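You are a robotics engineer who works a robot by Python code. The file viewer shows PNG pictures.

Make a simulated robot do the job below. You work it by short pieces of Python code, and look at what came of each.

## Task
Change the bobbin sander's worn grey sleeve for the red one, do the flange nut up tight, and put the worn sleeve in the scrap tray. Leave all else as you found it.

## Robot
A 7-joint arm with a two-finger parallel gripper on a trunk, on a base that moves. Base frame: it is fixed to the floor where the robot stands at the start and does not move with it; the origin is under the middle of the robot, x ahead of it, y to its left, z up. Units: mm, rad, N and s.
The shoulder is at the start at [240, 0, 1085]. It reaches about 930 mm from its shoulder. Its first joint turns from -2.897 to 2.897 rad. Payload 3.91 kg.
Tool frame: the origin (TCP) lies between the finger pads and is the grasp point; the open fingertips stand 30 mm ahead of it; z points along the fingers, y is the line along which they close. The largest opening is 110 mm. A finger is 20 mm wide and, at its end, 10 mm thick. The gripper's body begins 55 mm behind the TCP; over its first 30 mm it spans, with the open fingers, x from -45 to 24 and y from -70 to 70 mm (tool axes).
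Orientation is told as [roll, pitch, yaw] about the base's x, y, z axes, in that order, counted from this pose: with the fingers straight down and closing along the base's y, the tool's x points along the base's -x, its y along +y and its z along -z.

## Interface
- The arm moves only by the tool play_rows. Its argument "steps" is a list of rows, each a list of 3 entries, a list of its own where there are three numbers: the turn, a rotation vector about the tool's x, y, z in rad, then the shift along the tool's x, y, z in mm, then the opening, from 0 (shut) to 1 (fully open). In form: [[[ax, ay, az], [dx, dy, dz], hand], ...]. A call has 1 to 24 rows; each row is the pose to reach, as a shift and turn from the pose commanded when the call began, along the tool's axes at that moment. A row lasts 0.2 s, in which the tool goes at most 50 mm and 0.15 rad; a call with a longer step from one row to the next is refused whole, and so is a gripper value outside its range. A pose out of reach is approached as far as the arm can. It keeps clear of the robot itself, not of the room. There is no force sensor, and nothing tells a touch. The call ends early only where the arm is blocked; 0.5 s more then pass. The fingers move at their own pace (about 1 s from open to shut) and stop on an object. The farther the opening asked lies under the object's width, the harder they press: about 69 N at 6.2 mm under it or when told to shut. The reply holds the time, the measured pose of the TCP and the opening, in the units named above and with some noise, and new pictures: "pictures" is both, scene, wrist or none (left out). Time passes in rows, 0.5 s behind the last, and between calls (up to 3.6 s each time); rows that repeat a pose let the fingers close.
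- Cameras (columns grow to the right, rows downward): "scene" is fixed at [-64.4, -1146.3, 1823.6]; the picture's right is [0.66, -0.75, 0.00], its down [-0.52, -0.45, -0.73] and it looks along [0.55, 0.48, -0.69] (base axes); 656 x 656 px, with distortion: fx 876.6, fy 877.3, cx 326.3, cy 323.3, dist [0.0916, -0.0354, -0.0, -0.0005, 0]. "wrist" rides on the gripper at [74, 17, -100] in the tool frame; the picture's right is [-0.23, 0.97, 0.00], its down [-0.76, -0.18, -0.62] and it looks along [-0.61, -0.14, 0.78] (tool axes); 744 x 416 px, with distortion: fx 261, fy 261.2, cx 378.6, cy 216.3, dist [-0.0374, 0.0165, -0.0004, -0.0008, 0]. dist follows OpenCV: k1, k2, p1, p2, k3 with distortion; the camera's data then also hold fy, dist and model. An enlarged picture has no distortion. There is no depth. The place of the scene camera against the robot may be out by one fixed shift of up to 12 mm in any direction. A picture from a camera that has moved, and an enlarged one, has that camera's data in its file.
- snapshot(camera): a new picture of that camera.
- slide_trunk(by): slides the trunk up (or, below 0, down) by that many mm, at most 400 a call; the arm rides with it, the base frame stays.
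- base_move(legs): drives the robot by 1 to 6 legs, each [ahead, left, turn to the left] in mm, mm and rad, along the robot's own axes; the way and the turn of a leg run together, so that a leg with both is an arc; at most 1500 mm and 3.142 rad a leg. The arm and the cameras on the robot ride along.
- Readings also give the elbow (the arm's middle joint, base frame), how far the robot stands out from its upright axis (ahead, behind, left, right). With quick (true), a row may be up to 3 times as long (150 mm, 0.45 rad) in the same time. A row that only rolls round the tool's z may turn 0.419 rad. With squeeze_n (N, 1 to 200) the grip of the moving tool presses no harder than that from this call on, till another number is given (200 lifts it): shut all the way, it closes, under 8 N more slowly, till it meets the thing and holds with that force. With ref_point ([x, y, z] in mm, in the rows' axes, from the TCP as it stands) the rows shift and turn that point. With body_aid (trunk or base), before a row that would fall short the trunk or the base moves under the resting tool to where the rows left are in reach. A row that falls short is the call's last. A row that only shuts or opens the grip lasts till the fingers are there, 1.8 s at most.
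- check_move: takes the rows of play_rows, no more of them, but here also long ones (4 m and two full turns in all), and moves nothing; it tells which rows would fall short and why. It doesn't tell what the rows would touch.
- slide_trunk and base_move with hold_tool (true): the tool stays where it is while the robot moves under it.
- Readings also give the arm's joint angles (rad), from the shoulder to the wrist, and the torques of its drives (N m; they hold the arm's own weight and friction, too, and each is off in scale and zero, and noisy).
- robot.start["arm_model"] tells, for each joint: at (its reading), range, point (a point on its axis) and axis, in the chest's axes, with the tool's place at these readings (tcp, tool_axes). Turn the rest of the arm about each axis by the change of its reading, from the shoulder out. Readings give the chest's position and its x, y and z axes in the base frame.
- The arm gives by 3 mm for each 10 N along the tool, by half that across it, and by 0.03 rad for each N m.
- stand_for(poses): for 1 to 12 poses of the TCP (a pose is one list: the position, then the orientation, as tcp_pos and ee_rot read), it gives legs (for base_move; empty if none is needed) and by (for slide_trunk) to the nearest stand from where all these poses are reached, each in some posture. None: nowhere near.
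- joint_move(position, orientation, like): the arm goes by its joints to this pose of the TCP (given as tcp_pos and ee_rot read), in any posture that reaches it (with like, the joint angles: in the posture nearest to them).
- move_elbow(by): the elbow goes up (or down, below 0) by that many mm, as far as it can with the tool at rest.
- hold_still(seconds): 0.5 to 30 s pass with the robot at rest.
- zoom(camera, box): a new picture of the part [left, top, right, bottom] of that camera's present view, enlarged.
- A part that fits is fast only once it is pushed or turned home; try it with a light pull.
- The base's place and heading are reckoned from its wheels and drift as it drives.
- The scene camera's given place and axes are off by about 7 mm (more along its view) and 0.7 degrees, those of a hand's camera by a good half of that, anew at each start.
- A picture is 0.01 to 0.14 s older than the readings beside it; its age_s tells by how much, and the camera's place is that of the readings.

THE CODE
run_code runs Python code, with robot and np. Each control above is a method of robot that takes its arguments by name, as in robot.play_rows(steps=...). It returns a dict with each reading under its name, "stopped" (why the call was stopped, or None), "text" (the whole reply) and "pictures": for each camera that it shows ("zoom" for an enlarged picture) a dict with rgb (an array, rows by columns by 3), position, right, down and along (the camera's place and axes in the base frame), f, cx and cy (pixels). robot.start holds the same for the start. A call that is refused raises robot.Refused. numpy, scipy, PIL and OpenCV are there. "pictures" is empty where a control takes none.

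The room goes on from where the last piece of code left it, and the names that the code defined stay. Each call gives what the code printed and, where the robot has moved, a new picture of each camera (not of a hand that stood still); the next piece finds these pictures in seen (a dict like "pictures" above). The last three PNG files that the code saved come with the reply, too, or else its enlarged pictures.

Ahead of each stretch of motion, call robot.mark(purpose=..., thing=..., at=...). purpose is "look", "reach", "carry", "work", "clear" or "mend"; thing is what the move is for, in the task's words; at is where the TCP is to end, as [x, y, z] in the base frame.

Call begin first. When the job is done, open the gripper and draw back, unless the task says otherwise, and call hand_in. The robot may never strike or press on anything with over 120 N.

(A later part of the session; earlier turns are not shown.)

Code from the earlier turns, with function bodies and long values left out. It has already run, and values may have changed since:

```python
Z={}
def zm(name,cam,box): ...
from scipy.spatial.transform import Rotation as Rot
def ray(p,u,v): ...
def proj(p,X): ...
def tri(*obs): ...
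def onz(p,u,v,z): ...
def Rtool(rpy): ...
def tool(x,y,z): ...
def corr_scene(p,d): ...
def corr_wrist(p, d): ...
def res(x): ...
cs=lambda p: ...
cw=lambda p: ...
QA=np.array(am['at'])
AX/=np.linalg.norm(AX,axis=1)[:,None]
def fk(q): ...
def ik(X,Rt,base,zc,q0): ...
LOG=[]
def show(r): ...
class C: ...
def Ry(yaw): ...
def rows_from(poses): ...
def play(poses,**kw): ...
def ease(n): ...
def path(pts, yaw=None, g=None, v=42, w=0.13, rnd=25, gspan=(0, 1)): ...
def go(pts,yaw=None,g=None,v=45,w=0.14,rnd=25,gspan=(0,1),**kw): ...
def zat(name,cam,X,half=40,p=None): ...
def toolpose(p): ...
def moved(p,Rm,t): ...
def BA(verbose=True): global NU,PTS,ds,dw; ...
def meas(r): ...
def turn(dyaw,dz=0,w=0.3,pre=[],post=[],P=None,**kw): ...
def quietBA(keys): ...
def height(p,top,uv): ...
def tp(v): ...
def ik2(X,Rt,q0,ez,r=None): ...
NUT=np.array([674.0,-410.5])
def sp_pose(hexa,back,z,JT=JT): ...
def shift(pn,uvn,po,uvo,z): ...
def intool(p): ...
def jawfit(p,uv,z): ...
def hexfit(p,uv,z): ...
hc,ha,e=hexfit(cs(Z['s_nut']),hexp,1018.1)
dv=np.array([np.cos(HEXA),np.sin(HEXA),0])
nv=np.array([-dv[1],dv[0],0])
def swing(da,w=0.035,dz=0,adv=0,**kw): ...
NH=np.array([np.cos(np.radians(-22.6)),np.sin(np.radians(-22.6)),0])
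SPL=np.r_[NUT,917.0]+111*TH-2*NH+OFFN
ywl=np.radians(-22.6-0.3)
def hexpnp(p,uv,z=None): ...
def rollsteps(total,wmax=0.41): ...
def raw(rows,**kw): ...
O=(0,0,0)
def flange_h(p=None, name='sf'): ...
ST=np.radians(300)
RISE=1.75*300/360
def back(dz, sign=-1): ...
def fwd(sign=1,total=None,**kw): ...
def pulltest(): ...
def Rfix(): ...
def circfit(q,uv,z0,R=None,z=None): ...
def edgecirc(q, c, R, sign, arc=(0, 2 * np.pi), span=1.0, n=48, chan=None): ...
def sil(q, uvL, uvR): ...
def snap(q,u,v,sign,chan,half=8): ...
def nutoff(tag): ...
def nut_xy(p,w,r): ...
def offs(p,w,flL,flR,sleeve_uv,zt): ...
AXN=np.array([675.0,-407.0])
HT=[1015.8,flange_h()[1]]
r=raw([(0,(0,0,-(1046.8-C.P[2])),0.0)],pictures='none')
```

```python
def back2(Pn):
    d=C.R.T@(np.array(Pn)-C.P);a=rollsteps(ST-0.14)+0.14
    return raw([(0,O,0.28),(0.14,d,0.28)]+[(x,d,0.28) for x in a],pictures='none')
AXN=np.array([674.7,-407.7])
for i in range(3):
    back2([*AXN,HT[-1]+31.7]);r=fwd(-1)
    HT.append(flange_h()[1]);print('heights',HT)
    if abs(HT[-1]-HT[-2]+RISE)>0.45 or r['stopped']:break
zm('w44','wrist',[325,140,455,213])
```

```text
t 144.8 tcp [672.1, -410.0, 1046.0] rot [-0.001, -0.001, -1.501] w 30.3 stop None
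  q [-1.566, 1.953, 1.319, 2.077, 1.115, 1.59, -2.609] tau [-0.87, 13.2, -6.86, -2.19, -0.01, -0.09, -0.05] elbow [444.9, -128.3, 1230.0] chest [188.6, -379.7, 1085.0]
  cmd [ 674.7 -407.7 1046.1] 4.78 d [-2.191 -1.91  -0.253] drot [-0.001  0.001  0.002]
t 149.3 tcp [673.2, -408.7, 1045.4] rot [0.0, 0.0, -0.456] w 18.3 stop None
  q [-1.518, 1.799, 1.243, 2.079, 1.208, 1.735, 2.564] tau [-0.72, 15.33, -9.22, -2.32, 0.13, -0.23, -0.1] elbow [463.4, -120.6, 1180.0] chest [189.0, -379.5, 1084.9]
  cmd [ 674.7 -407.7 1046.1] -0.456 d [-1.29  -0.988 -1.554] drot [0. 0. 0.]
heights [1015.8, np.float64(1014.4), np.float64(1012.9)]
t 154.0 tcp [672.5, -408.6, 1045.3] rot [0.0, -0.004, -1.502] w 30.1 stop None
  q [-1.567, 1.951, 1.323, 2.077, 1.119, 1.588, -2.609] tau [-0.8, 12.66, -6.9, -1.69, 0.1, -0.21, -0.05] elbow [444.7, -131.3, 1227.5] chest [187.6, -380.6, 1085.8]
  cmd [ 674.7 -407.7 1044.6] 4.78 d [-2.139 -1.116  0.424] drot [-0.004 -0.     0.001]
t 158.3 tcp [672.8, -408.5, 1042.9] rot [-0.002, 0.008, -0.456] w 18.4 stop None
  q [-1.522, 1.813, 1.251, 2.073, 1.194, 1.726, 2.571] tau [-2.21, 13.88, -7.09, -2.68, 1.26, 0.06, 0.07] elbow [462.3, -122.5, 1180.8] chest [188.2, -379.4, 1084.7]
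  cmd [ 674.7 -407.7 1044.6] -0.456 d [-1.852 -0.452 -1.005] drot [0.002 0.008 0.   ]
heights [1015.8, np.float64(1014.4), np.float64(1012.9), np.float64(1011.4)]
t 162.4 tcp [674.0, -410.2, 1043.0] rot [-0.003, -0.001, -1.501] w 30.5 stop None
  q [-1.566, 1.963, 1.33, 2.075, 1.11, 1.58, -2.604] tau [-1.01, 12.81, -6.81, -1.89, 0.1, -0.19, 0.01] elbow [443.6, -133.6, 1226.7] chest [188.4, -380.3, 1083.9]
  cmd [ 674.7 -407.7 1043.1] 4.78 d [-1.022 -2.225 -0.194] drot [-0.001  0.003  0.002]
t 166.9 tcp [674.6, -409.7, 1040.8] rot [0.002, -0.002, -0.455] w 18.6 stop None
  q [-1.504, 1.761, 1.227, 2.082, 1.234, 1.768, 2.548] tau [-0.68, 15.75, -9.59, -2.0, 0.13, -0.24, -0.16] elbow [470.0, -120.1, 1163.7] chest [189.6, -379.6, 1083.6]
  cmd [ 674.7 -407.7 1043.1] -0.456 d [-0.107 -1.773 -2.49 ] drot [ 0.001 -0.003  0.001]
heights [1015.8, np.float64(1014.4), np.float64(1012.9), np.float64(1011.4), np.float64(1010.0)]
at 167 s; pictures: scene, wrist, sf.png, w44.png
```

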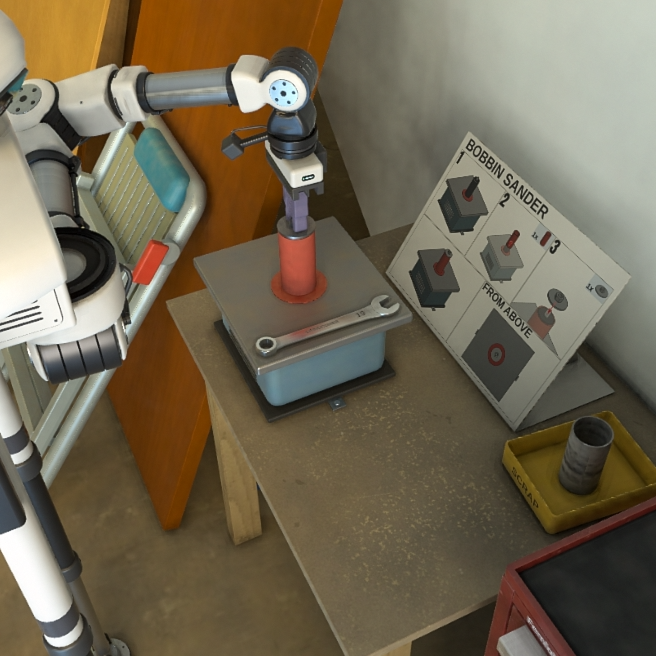

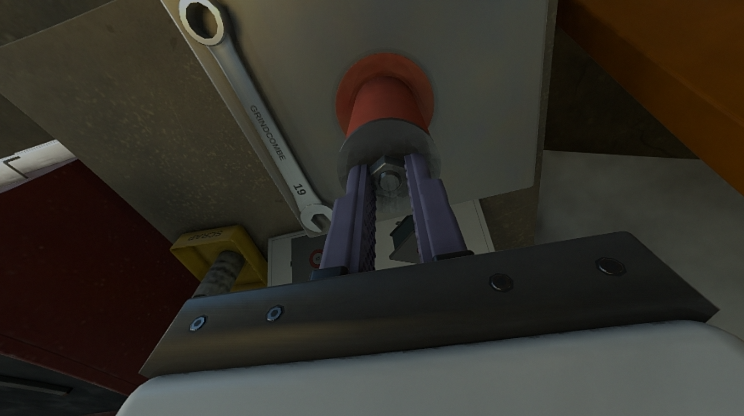

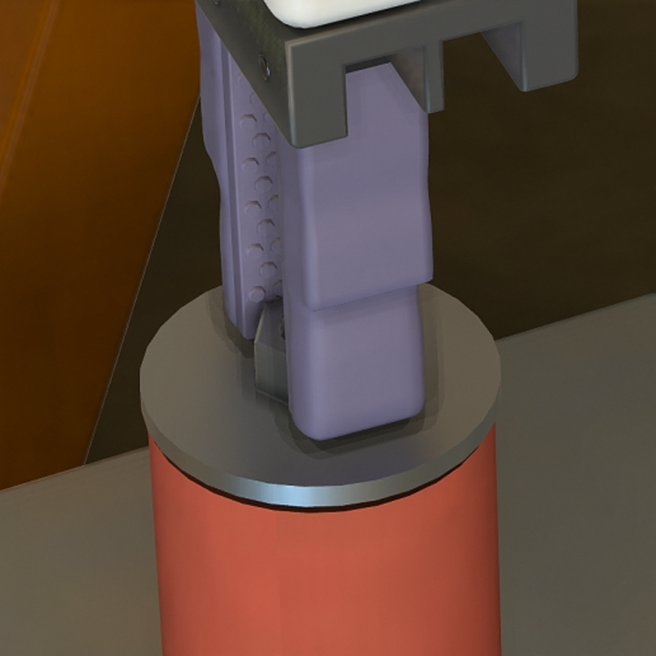

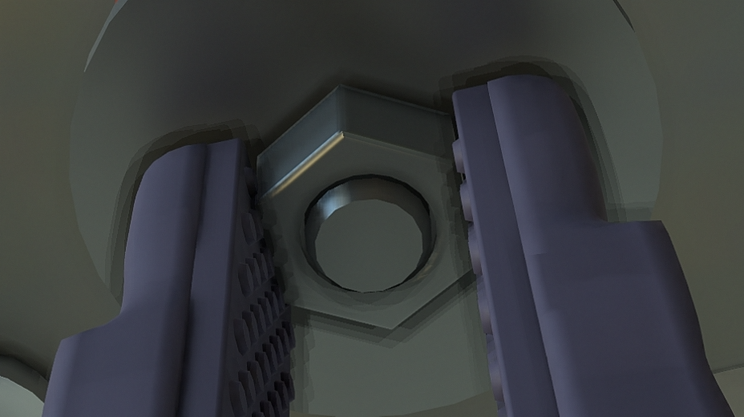

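```python
back2([*AXN,HT[-1]+31.3]);r=fwd(-1,np.radians(212));print(flange_h())
for i in range(5):
    if r['joint torques'][6]>0.28:break
    r=raw([(-0.12,O,0.0),(-0.24,O,0.0),(-0.35,O,0.0)],pictures='none')
print(flange_h(),np.degrees(4.78-C.yaw));zm('w45','wrist',[325,140,455,213])
```

```text
t 171.6 tcp [671.9, -410.0, 1040.2] rot [-0.001, -0.002, -1.501] w 30.5 stop None
  q [-1.567, 1.957, 1.333, 2.082, 1.119, 1.576, -2.609] tau [-0.62, 12.7, -6.89, -1.74, 0.05, -0.22, -0.06] elbow [443.7, -130.6, 1232.2] chest [189.4, -379.6, 1083.8]
  cmd [ 674.7 -407.7 1041.3] 4.78 d [-1.73  -1.747 -1.368] drot [-0.002  0.001  0.002]
t 175.3 tcp [672.9, -410.3, 1038.5] rot [-0.001, -0.002, 1.078] w 18.4 stop None
  q [-1.517, 1.785, 1.251, 2.089, 1.223, 1.731, 1.021] tau [0.21, 14.47, -9.56, -2.02, 0.19, -0.82, 0.1] elbow [465.7, -119.4, 1176.0] chest [189.1, -380.2, 1087.0]
  cmd [ 674.7 -407.7 1041.3] 1.08 d [-1.509 -2.414 -2.366] drot [ 0.001 -0.002 -0.002]
(np.float64(1005.0), np.float64(1009.0))
t 176.3 tcp [674.3, -408.0, 1039.4] rot [0.007, 0.003, 0.744] w 19.2 stop None
  q [-1.518, 1.808, 1.262, 2.079, 1.206, 1.723, 1.367] tau [0.48, 14.47, -10.01, -2.57, 0.64, -1.02, 0.57] elbow [462.3, -123.2, 1181.8] chest [188.2, -380.8, 1085.6]
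  cmd [ 674.7 -407.7 1041.3] 0.73 d [-0.947 -1.199 -1.774] drot [0.003 0.007 0.014]
(np.float64(1004.9), np.float64(1008.9)) 232.06676314193368
at 176 s; pictures: scene, wrist, sf.png, w45.png
```

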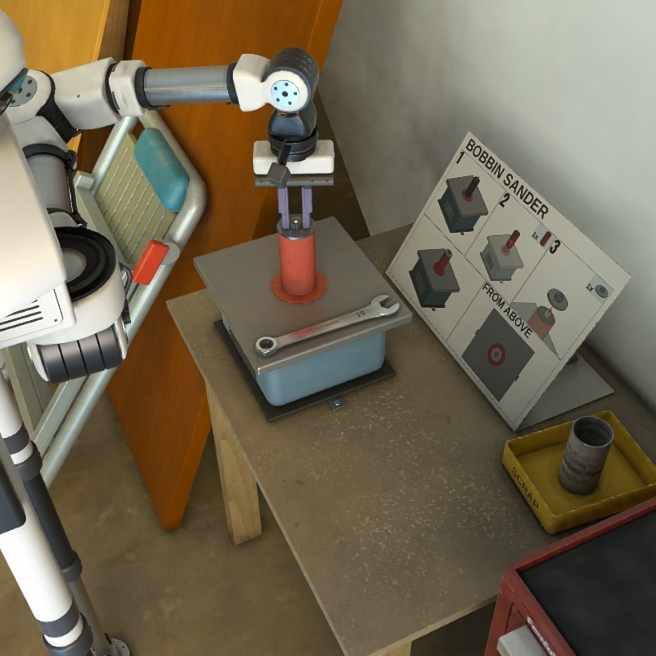

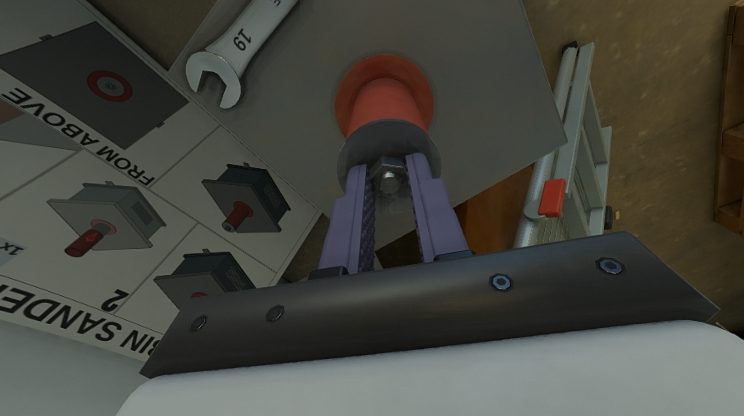

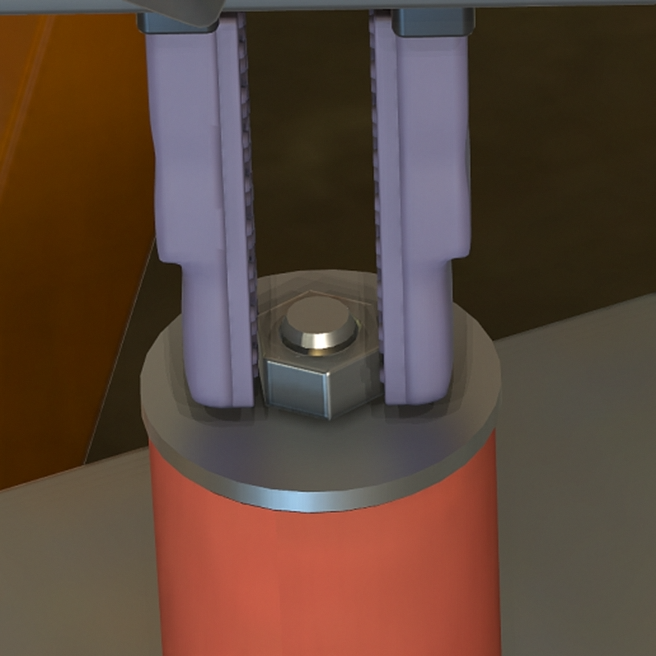

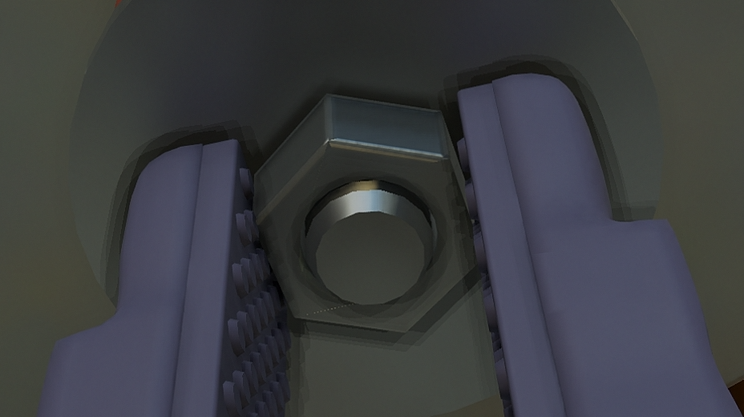

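```python
robot.mark(purpose='clear',thing='flange nut',at=[674,-410.4,1075])
r=raw([(0,O,0.3)],pictures='none')
SG=SPL-8*NH;YG=ywl+np.pi+np.radians(0.3)
robot.mark(purpose='reach',thing='spanner',at=[float(SG[0]-1.4),float(SG[1]-1.5),920.3])
ps,y=path([[*AXN,1082],[SG[0]+4,SG[1]+8,1060],[SG[0],SG[1],938]],YG,0.3,v=45,w=0.147,rnd=25)
y0=C.yaw;n=len(ps);k0=[i for i,p in enumerate(ps) if p[0][2]>1054][0]
ps=[(p[0],Ry(y0+(YG-y0)*np.clip((i-k0+1)/(n-k0),0,1)),p[2]) for i,p in enumerate(ps)]
print(n,k0,(YG-y0)/(n-k0))
r=play(ps,pictures='both');C.yaw=YG;r46=r;print(meas(r))
zm('w46','wrist',[280,60,500,233]);zm('s46','scene',[262,185,332,255]);zm('s46b','scene',[250,280,420,400])
```

```text
t 177.1 tcp [674.9, -410.3, 1041.2] rot [-0.002, 0.003, 0.728] w 33.4 stop None
  q [-1.518, 1.805, 1.255, 2.077, 1.206, 1.723, 1.384] tau [-0.98, 13.52, -7.32, -0.62, 0.05, -0.15, 0.0] elbow [465.2, -121.7, 1178.3] chest [188.2, -380.9, 1085.7]
  cmd [ 674.7 -407.7 1041.3] 0.73 d [-0.271 -2.739  0.238] drot [-0.003  0.001 -0.002]
18 1 0.11867513787715517
t 181.2 tcp [623.8, -507.5, 937.0] rot [-0.001, -0.003, 2.746] w 33.4 stop None
  q [-1.332, 1.862, 1.527, 2.299, 1.319, 1.412, -0.963] tau [-0.57, 13.0, -7.11, -0.51, 0.11, -0.13, -0.04] elbow [515.5, -165.5, 1193.1] chest [189.2, -380.8, 1087.3]
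  cmd [ 623.511 -506.833  938.   ] d [ 0.289 -0.667 -1.   ] drot [ 0.002  0.002 -0.001]
(array([[ 623.8  , -507.5  ,  937.   ],
       [ 623.634, -507.7  ,  938.193],
       [ 624.398, -509.801,  939.318]]), array([[-0.001, -0.003,  2.746],
       [ 0.001, -0.004,  2.746],
       [-0.   , -0.002,  2.746]]))
at 181 s; pictures: scene, wrist, w46.png, s46.png, s46b.png
```

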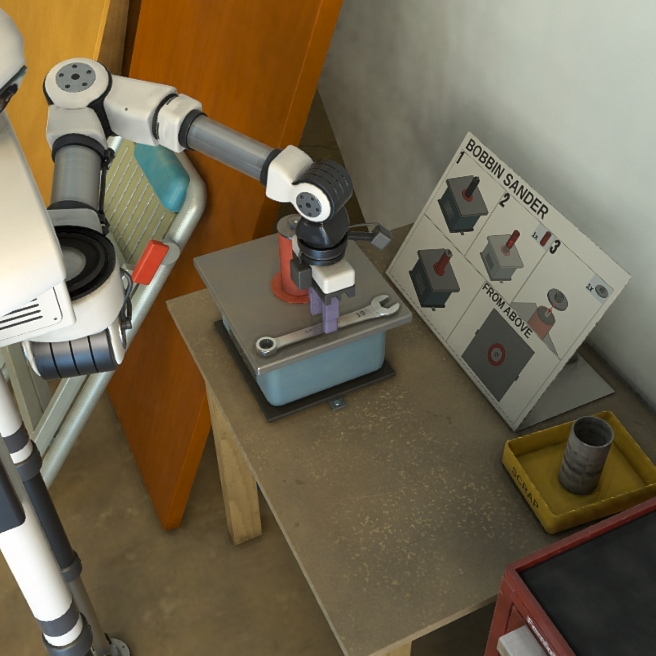

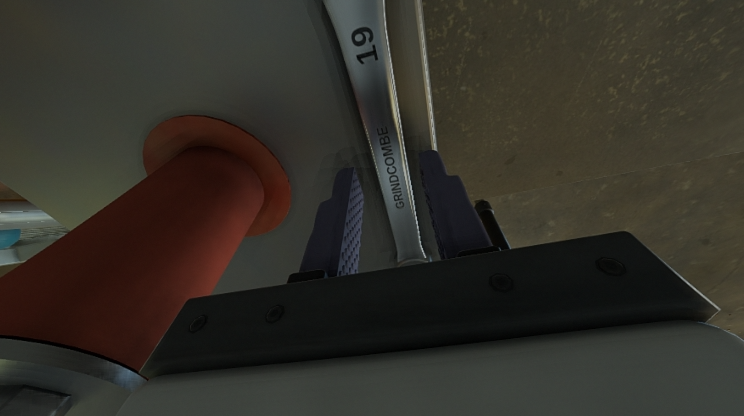

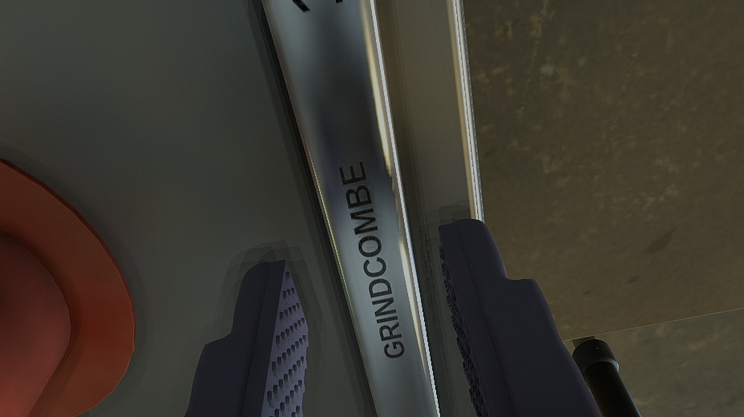

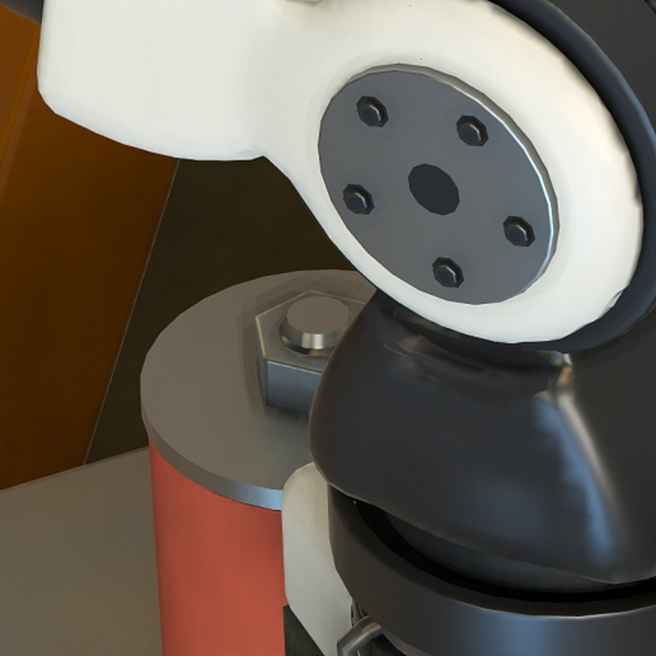

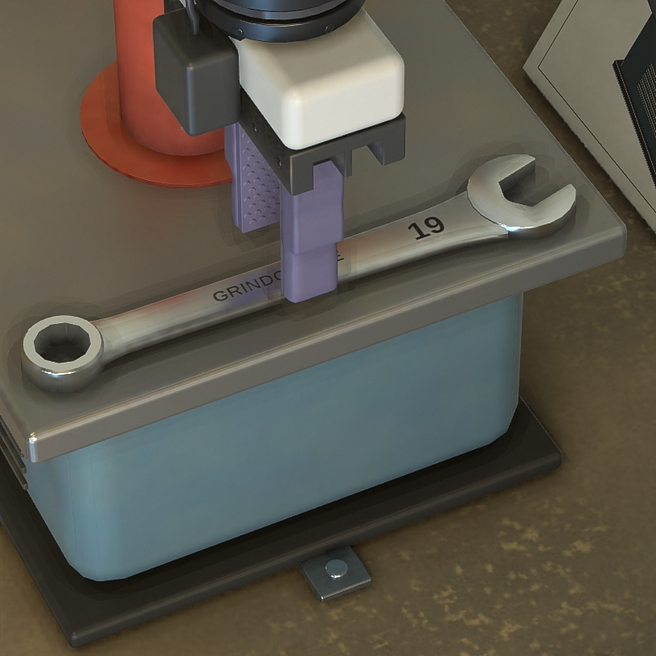

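```python
pt=intool(Z['w46']);zh=938.2-898.3
Gt=onz(pt,393,351,zh);Et=onz(pt,353,172,zh);print('G',Gt,'E',Et,np.linalg.norm(Gt-Et),np.degrees(np.arctan2(*(Et-Gt)[[1,0]])))
ring_x=Gt[0]-66.5;print('grip from ring',-ring_x)
ymid=np.interp(0,[Gt[0],Et[0]],[Gt[1],Et[1]])
# the first insertion, for calibration: jaw height at which it had no side offset
for z in(1015.5,1016.5,1017.5):
    seat,ja,g1,g2=jawfit(cs(Z['s18c']),[(376,190),(212,245),(282,342),(455,291)],z);print(z,ja,g1,'along',(seat-hc)@dv[:2],'left',(seat-hc)@nv[:2])
print('hex now',hexfit(cs(Z['s46']),[(256,317),(311,291),(268,361)],1018.2))
Pd=C.P+C.R@[ring_x+94,ymid,0];Pd[2]=919.3;print(Pd)
ps,y=path([Pd],g=0.25,v=10)
r=play(ps+[(Pd,ps[-1][1],0.0)],squeeze_n=35,pictures='both');r47=r;print(meas(r))
zm('w47','wrist',[280,60,500,233])
r=go([C.P+[0,0,20]],v=7,pictures='both');r48=r
zm('w48','wrist',[280,60,500,233]);zm('s48','scene',[250,270,420,390])
```

```text
G [-28.713   0.969  39.9  ] E [22.057  1.259 39.9  ] 50.77057514138178 0.3276804151528305
grip from ring 95.21256012156829
1015.5 -21.685811430831368 20.022681923195304 along -1.7314671150581504 left 1.312898473903291
1016.5 -21.68581143083129 19.99771212259851 along -2.2456730321727476 left 0.11146770949584356
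1017.5 -21.685811430831464 19.97274232200182 along -2.7598789492873452 left -1.0899630549116037
hex now (array([ 673.962, -410.791]), np.float64(-8.289407640309491), np.float64(0.37759445187978535))
[ 621.956 -507.414  919.3  ]
t 182.7 tcp [620.9, -507.8, 918.6] rot [-0.001, 0.0, 2.743] w 19.1 stop None
  q [-1.323, 1.845, 1.574, 2.314, 1.368, 1.384, -0.981] tau [-0.53, 12.39, -5.05, 0.27, 0.11, -0.38, -0.14] elbow [518.3, -165.3, 1184.7] chest [188.9, -380.7, 1087.4]
  cmd [ 621.956 -507.414  919.3  ] d [-1.056 -0.386 -0.7  ] drot [ 0.001 -0.    -0.004]
(array([[ 620.9  , -507.8  ,  918.6  ],
       [ 621.57 , -508.457,  920.168],
       [ 621.518, -509.167,  921.192]]), array([[-0.001,  0.   ,  2.743],
       [ 0.001, -0.   ,  2.745],
       [ 0.001,  0.001,  2.744]]))
t 183.9 tcp [618.6, -511.1, 938.6] rot [-0.001, 0.0, 2.744] w 19.0 stop None
  q [-1.328, 1.868, 1.524, 2.311, 1.318, 1.407, -0.977] tau [-0.09, 13.21, -7.1, -1.13, -0.06, -0.13, -0.06] elbow [515.9, -165.0, 1195.6] chest [189.2, -380.9, 1087.3]
  cmd [ 621.956 -507.414  939.3  ] d [-3.356 -3.686 -0.7  ] drot [ 0.001 -0.    -0.003]
at 184 s; pictures: scene, wrist, w47.png, w48.png, s48.png
```

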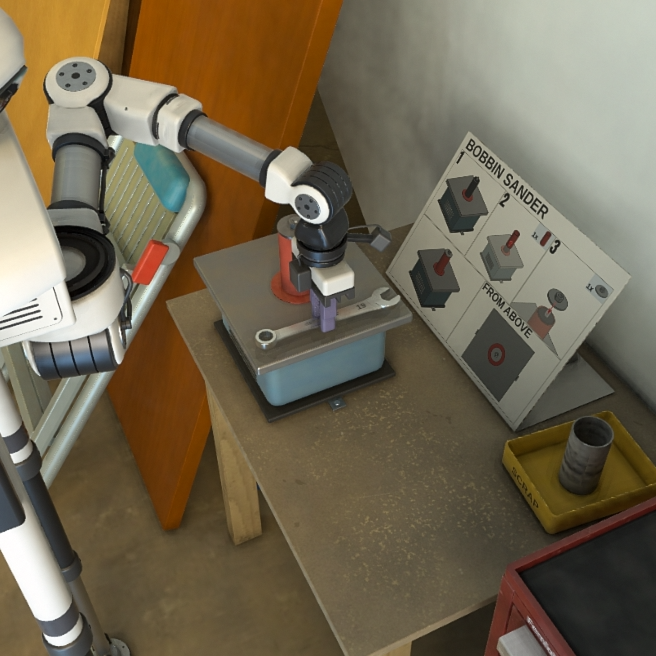

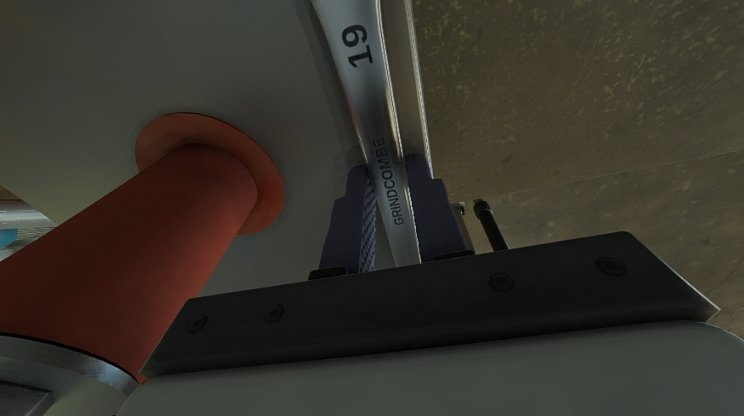

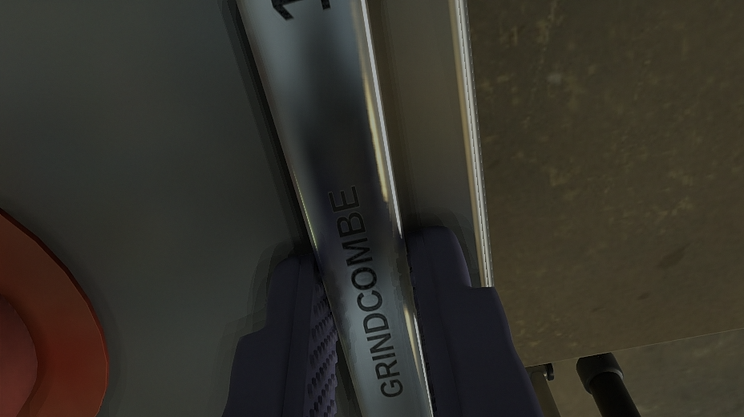

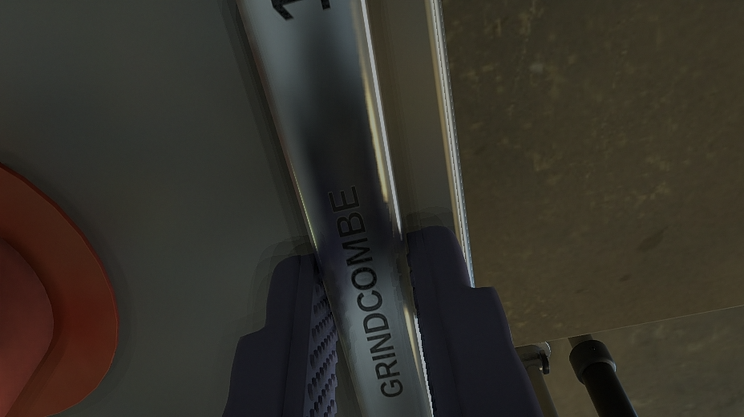

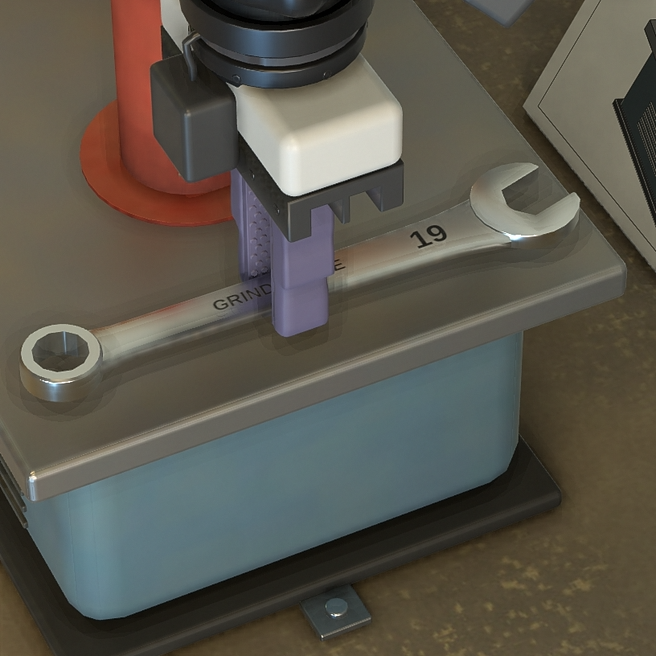

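```python
pt=intool(Z['w48']);Gt=onz(pt,391,389,22.0);Et=onz(pt,343,198,22.2);dl=np.arctan2(*(Et-Gt)[[1,0]]);print(Gt,Et,np.degrees(dl),np.linalg.norm(Et-Gt))
JT=np.array([Gt[0]+136.1*np.cos(dl),Gt[1]+136.1*np.sin(dl),30.2]);print(JT)
HEXA=np.radians(-8.2);JOFF=np.radians(15.0)+np.pi-dl
dv=np.array([np.cos(HEXA),np.sin(HEXA),0]);nv=np.array([-dv[1],dv[0],0])
yw=HEXA-JOFF+2*np.pi;PIV=np.array([675.0,-408.0,1008.6])
Pp=PIV-25*dv-Ry(yw)@JT;print(Pp,yw)
robot.mark(purpose='carry',thing='spanner',at=[float(a) for a in PIV-Ry(yw)@JT])
ps,y=path([[C.P[0]-6,C.P[1],1075],[Pp[0],Pp[1]-10,1082],Pp+[0,0,8]],yw,v=38,rnd=30)
ps+=[(Pp+[0,0,3],ps[-1][1],0.0),(Pp,ps[-1][1],0.0)]
print(np.array([p[0] for p in ps]))
r=play(ps,pictures='both');C.yaw=y;r49=r;print(meas(r))
zm('w49','wrist',[280,60,500,233]);zm('s49','scene',[258,198,322,254])
```

```text
[-27.017  -0.349  22.   ] [23.784 -0.605 22.2  ] -0.28859372303528014 50.801674789725006
[109.081  -1.034  30.2  ]
[ 549.8   -361.907 1038.8  ] 2.7316393564595542
[[ 621.181 -507.414  956.839]
 [ 620.13  -507.414  980.609]
 [ 618.864 -507.414 1009.225]
 [ 617.446 -507.414 1041.303]
 [ 610.921 -496.726 1071.423]
 [ 595.854 -466.239 1077.127]
 [ 580.872 -435.55  1078.712]
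 [ 566.8   -406.727 1080.201]
 [ 554.385 -380.996 1080.453]
 [ 549.8   -366.704 1063.688]
 [ 549.8   -361.907 1046.8  ]
 [ 549.8   -361.907 1041.8  ]
 [ 549.8   -361.907 1038.8  ]]
t 186.8 tcp [549.5, -362.8, 1039.4] rot [0.001, -0.001, 2.735] w 19.0 stop None
  q [-1.899, 1.799, 1.093, 2.429, 1.058, 1.691, -0.618] tau [-0.97, 11.17, -5.95, -2.57, 0.03, -0.18, 0.03] elbow [340.4, -78.1, 1184.2] chest [188.0, -380.6, 1085.8]
  cmd [ 549.8   -361.907 1038.8  ] d [-0.3   -0.893  0.6  ] drot [-0.001  0.001  0.003]
(array([[ 549.5  , -362.8  , 1039.4  ],
       [ 549.199, -364.285, 1039.008],
       [ 549.288, -365.764, 1038.977]]), array([[ 0.001, -0.001,  2.735],
       [ 0.001,  0.001,  2.736],
       [-0.001,  0.   ,  2.735]]))
at 187 s; pictures: scene, wrist, w49.png, s49.png
```

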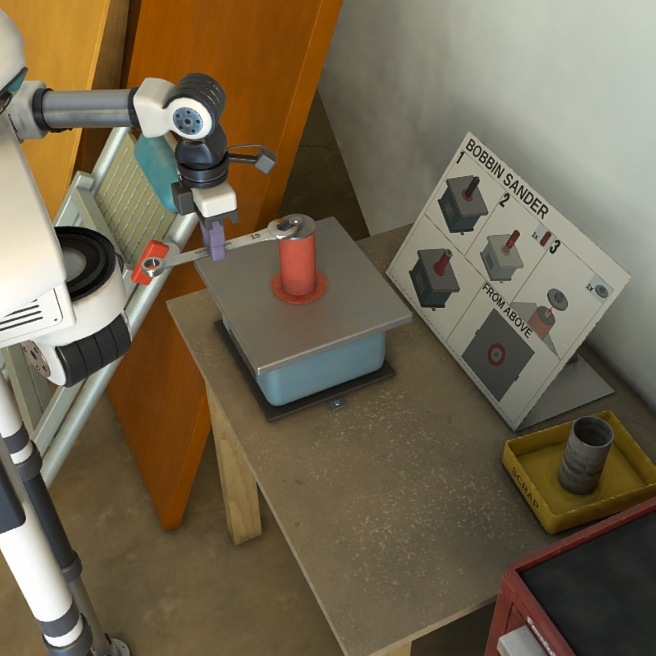

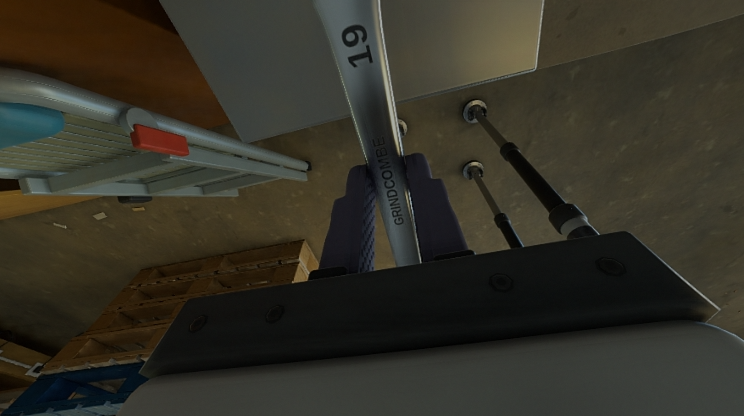

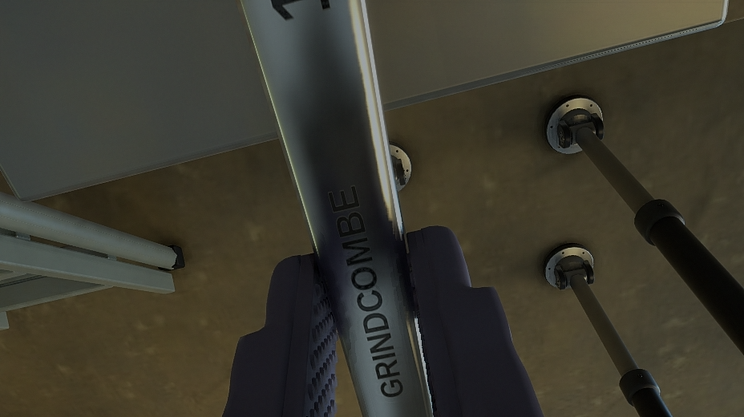

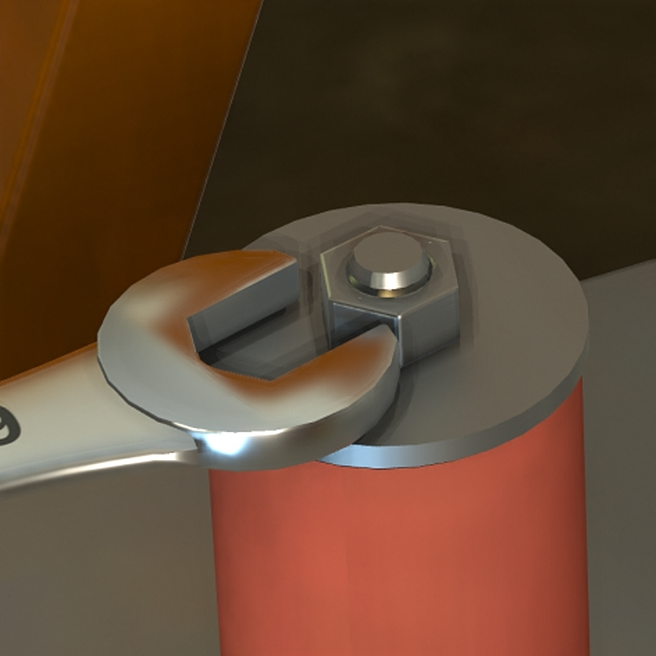

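```python
p=cs(Z['s49'])
hc,ha,e=hexfit(p,[(321,252),(381,226),(449,241),(459,288),(398,317),(330,300)],1018.2);print(hc,ha,e)
for z in(1016.3,1016.8,1017.5):
    seat,ja,g1,g2=jawfit(p,[(297,260),(187,318),(272,380),(389,324)],z);print(z,round(ja,1),round(g1,1),round(g2,1),'along',(seat-hc)@dv[:2],'left',(seat-hc)@nv[:2])
top=onz(p,297,260,1016.6);print(height(p,top,[298,301]));top=onz(p,187,318,1016.6);print(height(p,top,[191,358]))
Pm,Rm_=meas(r49);print('predicted seat',Pm.mean(0)+Rtool(Rm_.mean(0))@JT)
```

```text
[ 673.869 -410.377] -10.751979633244332 0.3277331639717471
1016.3 -9.0 19.5 20.7 along -21.192892216656467 left 2.727254096405023
1016.8 -9.0 19.5 20.7 along -21.57371306569785 left 2.2049423695599386
1017.5 -9.0 19.5 20.7 along -22.10686225435574 left 1.473705951976883
(np.float64(7.4), np.float64(0.9376458978151392))
(np.float64(7.300000000000001), np.float64(1.6958478021831636))
predicted seat [ 649.938 -406.461 1008.951]
at 187 s; pictures: none, as the robot has not moved
```

```python
HEXA=np.radians(-10.5);dv=np.array([np.cos(HEXA),np.sin(HEXA),0]);nv=np.array([-dv[1],dv[0],0])
robot.mark(purpose='work',thing='flange nut',at=[float(a) for a in PIV-Ry(yw)@JT])
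def jawmove(steps,**kw):
    # steps: cumulative (along, left, up, turn) of the jaw's seat
    J0=C.P+C.R@JT;y0=C.yaw
    ps=[(J0+a*dv+l*nv+[0,0,u]-Ry(y0+t)@JT,Ry(y0+t),C.g) for a,l,u,t in steps]
    r=play(ps,**kw);C.yaw=y0+steps[-1][3];return r
r=jawmove([(0,-0.5,-0.8,-0.01),(0,-0.7,-2.0,-0.021)],pictures='both');r50=r;print(meas(r))
zm('w50','wrist',[280,60,500,233]);zm('s50','scene',[258,198,322,254])
```

```text
t 187.5 tcp [550.1, -362.8, 1037.5] rot [0.003, 0.003, 2.713] w 19.0 stop None
  q [-1.902, 1.789, 1.094, 2.433, 1.066, 1.695, -0.593] tau [-1.24, 11.39, -5.95, -1.9, -0.02, -0.11, 0.02] elbow [339.9, -75.8, 1182.8] chest [187.9, -380.5, 1085.8]
  cmd [ 550.588 -360.495 1036.8  ] d [-0.488 -2.305  0.7  ] drot [-0.004 -0.001  0.002]
(array([[ 550.1  , -362.8  , 1037.5  ],
       [ 548.716, -362.703, 1037.333],
       [ 550.809, -364.132, 1038.705]]), array([[0.003, 0.003, 2.713],
       [0.001, 0.004, 2.712],
       [0.001, 0.004, 2.713]]))
at 187 s; pictures: scene, wrist, w50.png, s50.png
```

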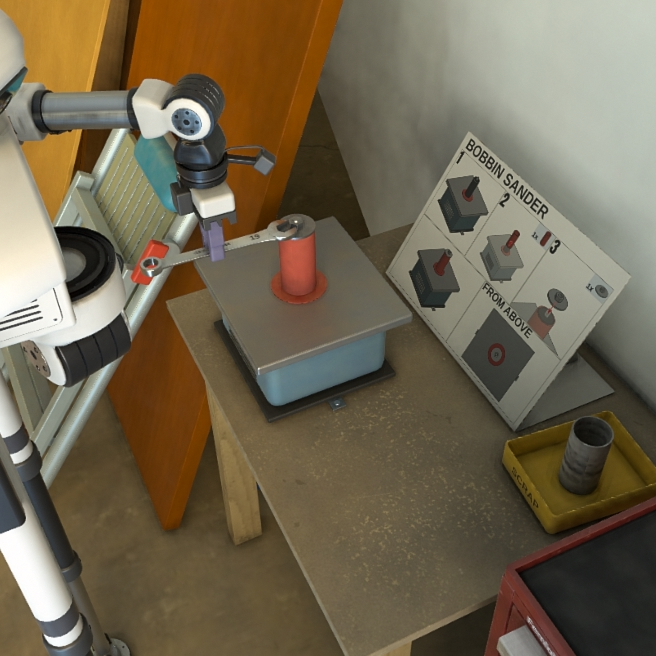

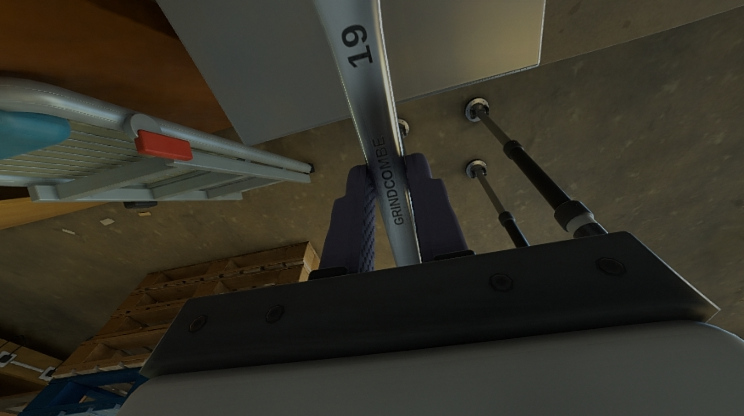

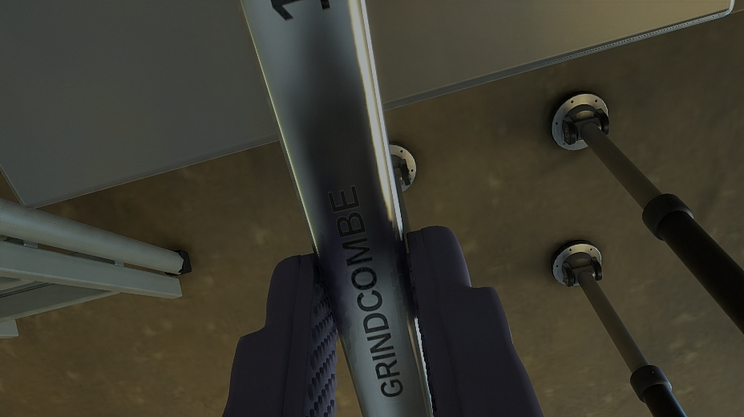

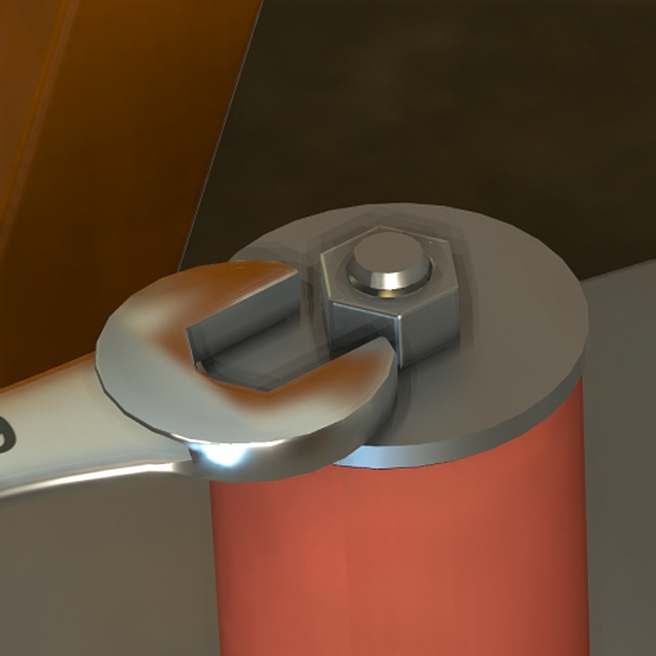

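```python
p=cs(Z['s50'])
for z in(1016.2,1016.6,1017.0):
    seat,ja,g1,g2=jawfit(p,[(297,271),(186,328),(269,391),(388,336)],z);print(z,round(ja,1),round(g1,1),round(g2,1),'along',(seat-hc)@dv[:2],'left',(seat-hc)@nv[:2],
      'tips',[((onz(p,u,v,z)[:2]-hc)@dv[:2],(onz(p,u,v,z)[:2]-hc)@nv[:2]) for u,v in[(297,271),(388,336)]])
Pm,Rm_=meas(r50);print('predicted seat',Pm.mean(0)+Rtool(Rm_.mean(0))@JT)
print('hex bottom corner z',height(p,onz(p,398,317,1018.2),[399,368]))
```

```text
1016.2 -10.0 19.5 20.7 along -22.877847636510957 left 0.06636326697849056 tips [(np.float64(-9.09440171481163), np.float64(10.557000345646331)), (np.float64(-7.9415382949652455), np.float64(-10.15983063444477))]
1016.6 -10.0 19.5 20.7 along -23.164657900484777 left -0.3624719920003555 tips [(np.float64(-9.391288754202415), np.float64(10.122898046752894)), (np.float64(-8.239000920009788), np.float64(-10.583589721386058))]
1017.0 -10.0 19.5 20.7 along -23.451468164458586 left -0.7913072509792566 tips [(np.float64(-9.68817579359318), np.float64(9.688795747859345)), (np.float64(-8.536463545054351), np.float64(-11.007348808327237))]
predicted seat [ 649.57  -407.745 1008.02 ]
hex bottom corner z (np.float64(9.200000000000001), np.float64(0.9893687403119439))
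at 187 s; pictures: none, as the robot has not moved
```

```python
r=jawmove([(2.0,0.3,0,0),(3.5,1.2,0,0),(4.3,-0.7,0,0),(5.2,0.8,0,0),(6.2,0.3,0,0)],pictures='both');r51=r;print(meas(r))
zm('w51','wrist',[280,60,500,233]);zm('s51','scene',[258,198,322,254])
```

```text
t 188.7 tcp [555.8, -363.2, 1037.7] rot [0.003, 0.003, 2.711] w 19.0 stop None
  q [-1.885, 1.792, 1.107, 2.417, 1.075, 1.693, -0.59] tau [-0.72, 11.92, -5.2, -2.55, 0.12, -0.09, -0.17] elbow [342.9, -72.5, 1181.6] chest [188.0, -380.6, 1085.8]
  cmd [ 556.739 -361.33  1036.8  ] d [-0.939 -1.87   0.9  ] drot [-0.004 -0.001  0.   ]
(array([[ 555.8  , -363.2  , 1037.7  ],
       [ 555.149, -363.976, 1036.839],
       [ 556.   , -365.572, 1038.078]]), array([[0.003, 0.003, 2.711],
       [0.002, 0.003, 2.709],
       [0.001, 0.004, 2.712]]))
at 189 s; pictures: scene, wrist, w51.png, s51.png
```

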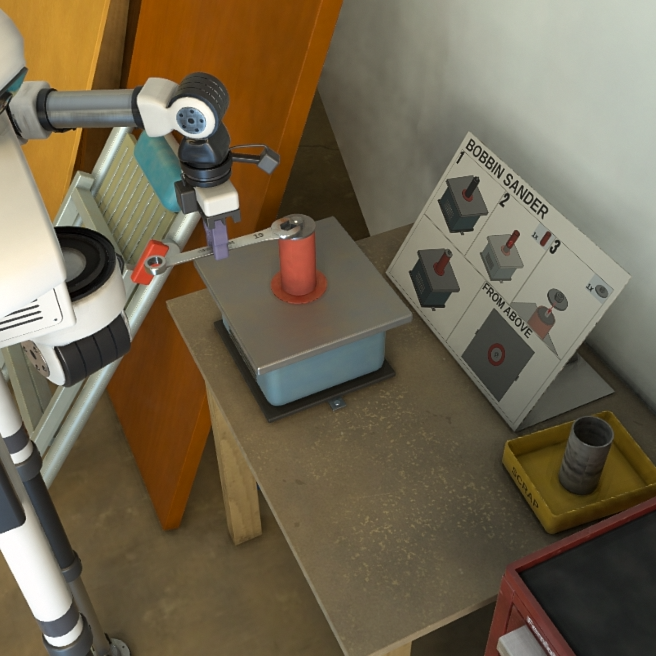

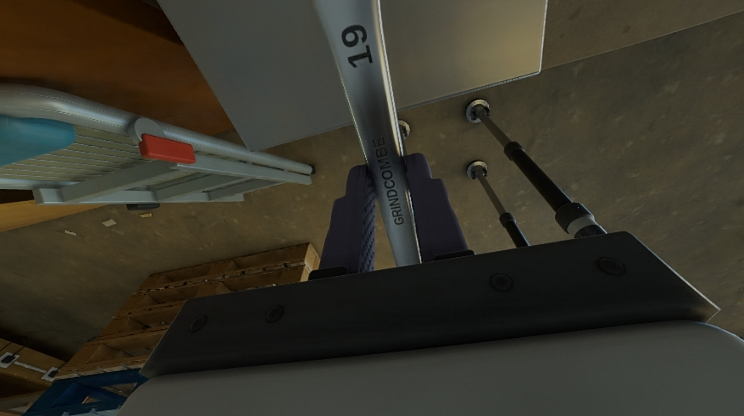

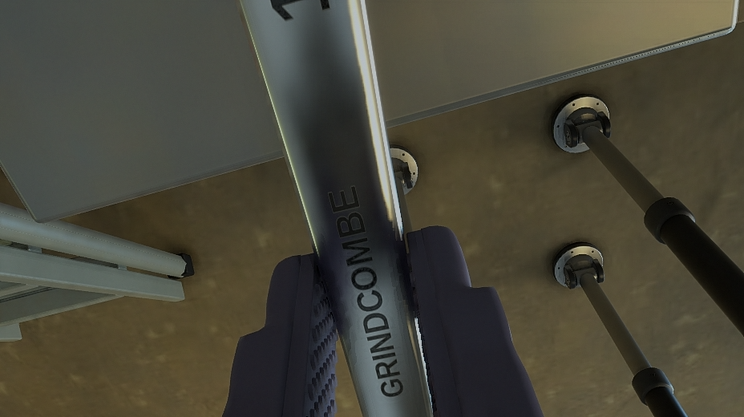

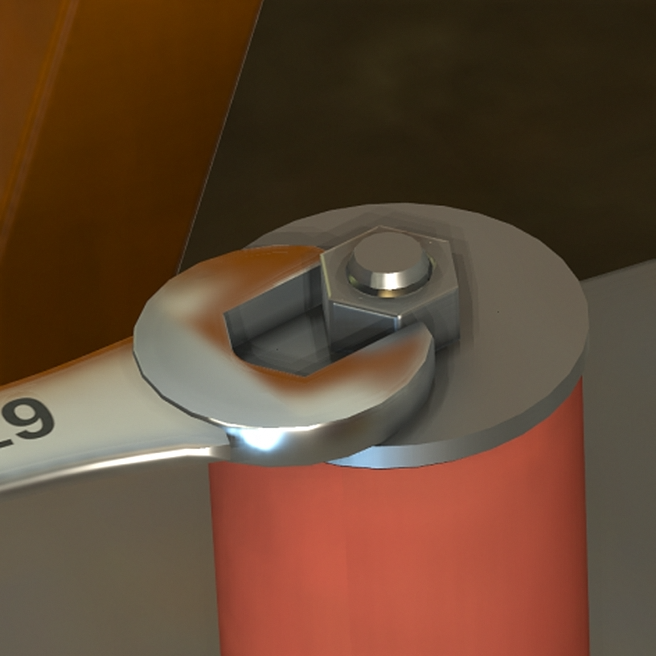

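```python
r=jawmove([(3,-0.2,0,0),(7,-0.3,0,0),(11,-0.3,0,0),(14,-0.3,0,0),(15.8,-0.3,0,0)],pictures='both');r52=r;print(meas(r))
zm('w52','wrist',[280,60,500,233]);zm('s52','scene',[258,198,322,254])
print(C.P+C.R@JT)
```

```text
t 190.0 tcp [572.3, -366.9, 1035.5] rot [0.002, 0.0, 2.71] w 19.0 stop None
  q [-1.845, 1.803, 1.138, 2.375, 1.096, 1.688, -0.585] tau [-0.86, 12.54, -6.04, -2.55, 0.23, -0.21, -0.17] elbow [358.3, -79.0, 1181.5] chest [187.9, -380.6, 1085.8]
  cmd [ 572.22  -364.504 1036.8  ] d [ 0.08  -2.396 -1.3  ] drot [-0.002  0.001 -0.001]
(array([[ 572.3  , -366.9  , 1035.5  ],
       [ 571.131, -366.17 , 1036.33 ],
       [ 572.032, -368.226, 1038.24 ]]), array([[0.002, 0.   , 2.71 ],
       [0.001, 0.   , 2.711],
       [0.002, 0.003, 2.71 ]]))
[ 671.76  -409.132 1006.6  ]
at 190 s; pictures: scene, wrist, w52.png, s52.png
```

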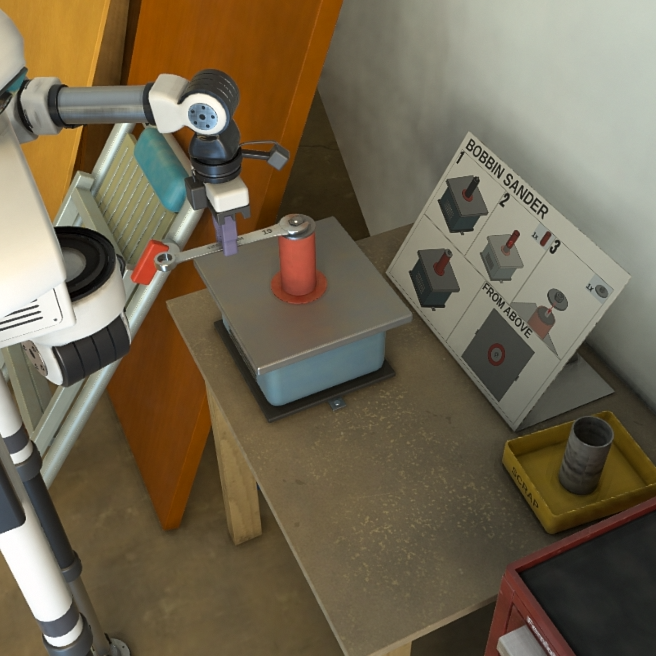

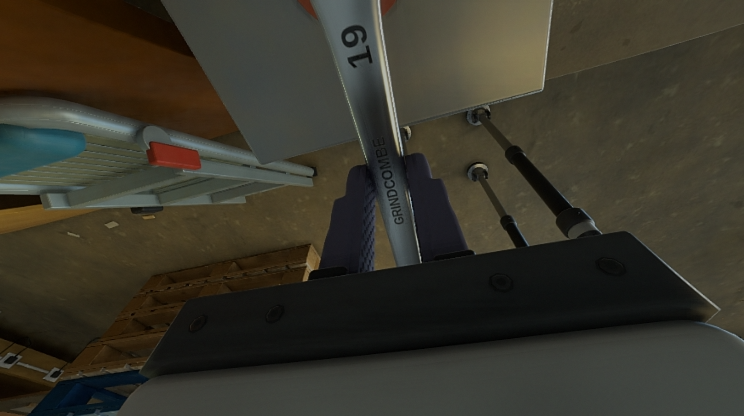

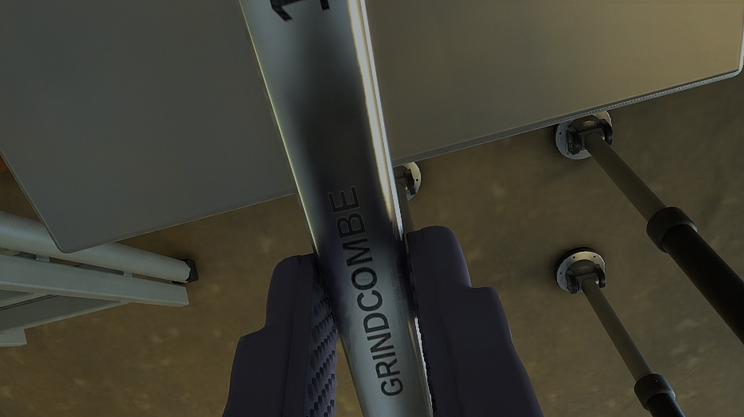

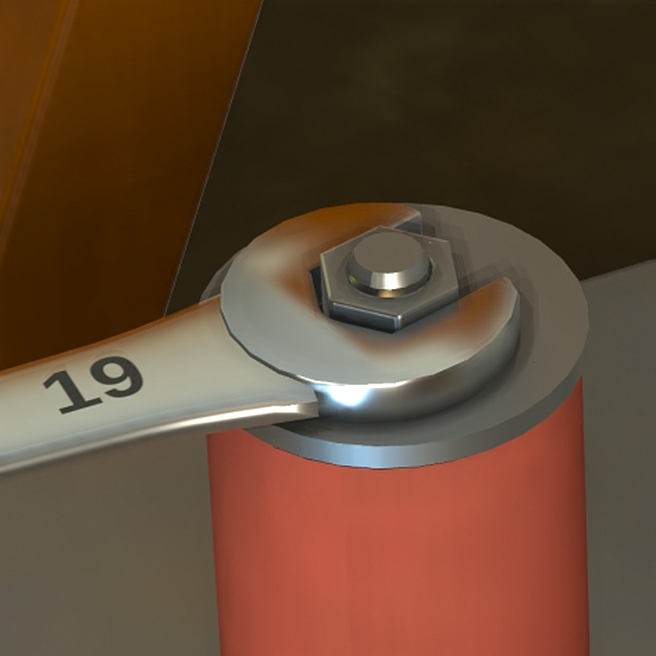

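```python
PIV=np.array([674.6,-408.3,1008.6])
def nut_torque(r,tau0=np.array([0.05,-0.14,-0.04])):
    q=np.array(r['joint angles']);Rb=np.array(r['chest axes']).T;ch=np.array(r['chest position'])
    R=np.eye(3);axs=[]
    for i in range(7):
        axs.append(Rb@R@AX[i]);R=R@Rot.from_rotvec(AX[i]*(q[i]-QA[i])).as_matrix()
    p,Rt,pts=fk(q);tip=Rb@(p+Rt@[0,0,26])+ch;pts=pts@Rb.T+ch
    A=np.array([[*np.cross(axs[i],(tip-pts[i])/1000)[:2],axs[i][2]] for i in(4,5,6)])
    Fx,Fy,Mz=np.linalg.solve(A,np.array(r['joint torques'][4:])-tau0)
    d=(tip[:2]-NUT)/1000;return round(Mz+d[0]*Fy-d[1]*Fx,2),np.round([Fx,Fy,Mz],2)
for rr in LOG:
    if rr.get('t') in(41.9,43.8):print(rr['t'],nut_torque(rr))
print('now',nut_torque(r52))
r=swing(-0.26,w=0.045,pictures='both');print(nut_torque(r))
zm('w53','wrist',[280,60,500,233]);zm('s53','scene',[258,198,322,254])
```

```text
41.9 (np.float64(1.21), array([-2.38, -6.06,  0.55]))
43.8 (np.float64(0.07), array([2.46, 0.2 , 0.11]))
now (np.float64(0.08), array([0.77, 0.12, 0.13]))
t 191.6 tcp [584.7, -342.9, 1035.5] rot [0.007, -0.001, 2.453] w 19.0 stop None
  q [-1.88, 1.805, 1.169, 2.321, 1.117, 1.691, -0.236] tau [-1.83, 12.98, -6.51, -4.2, 1.65, 0.08, 0.21] elbow [345.7, -78.0, 1182.3] chest [187.5, -381.0, 1085.5]
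  cmd [ 586.92  -339.656 1036.8  ] d [-2.22  -3.244 -1.3  ] drot [-0.005  0.005  0.002]
  tool-axes offset [0.748 4.384 0.62 ]
(np.float64(-1.04), array([ 5.1 ,  5.04, -0.25]))
at 192 s; pictures: scene, wrist, w53.png, s53.png
```

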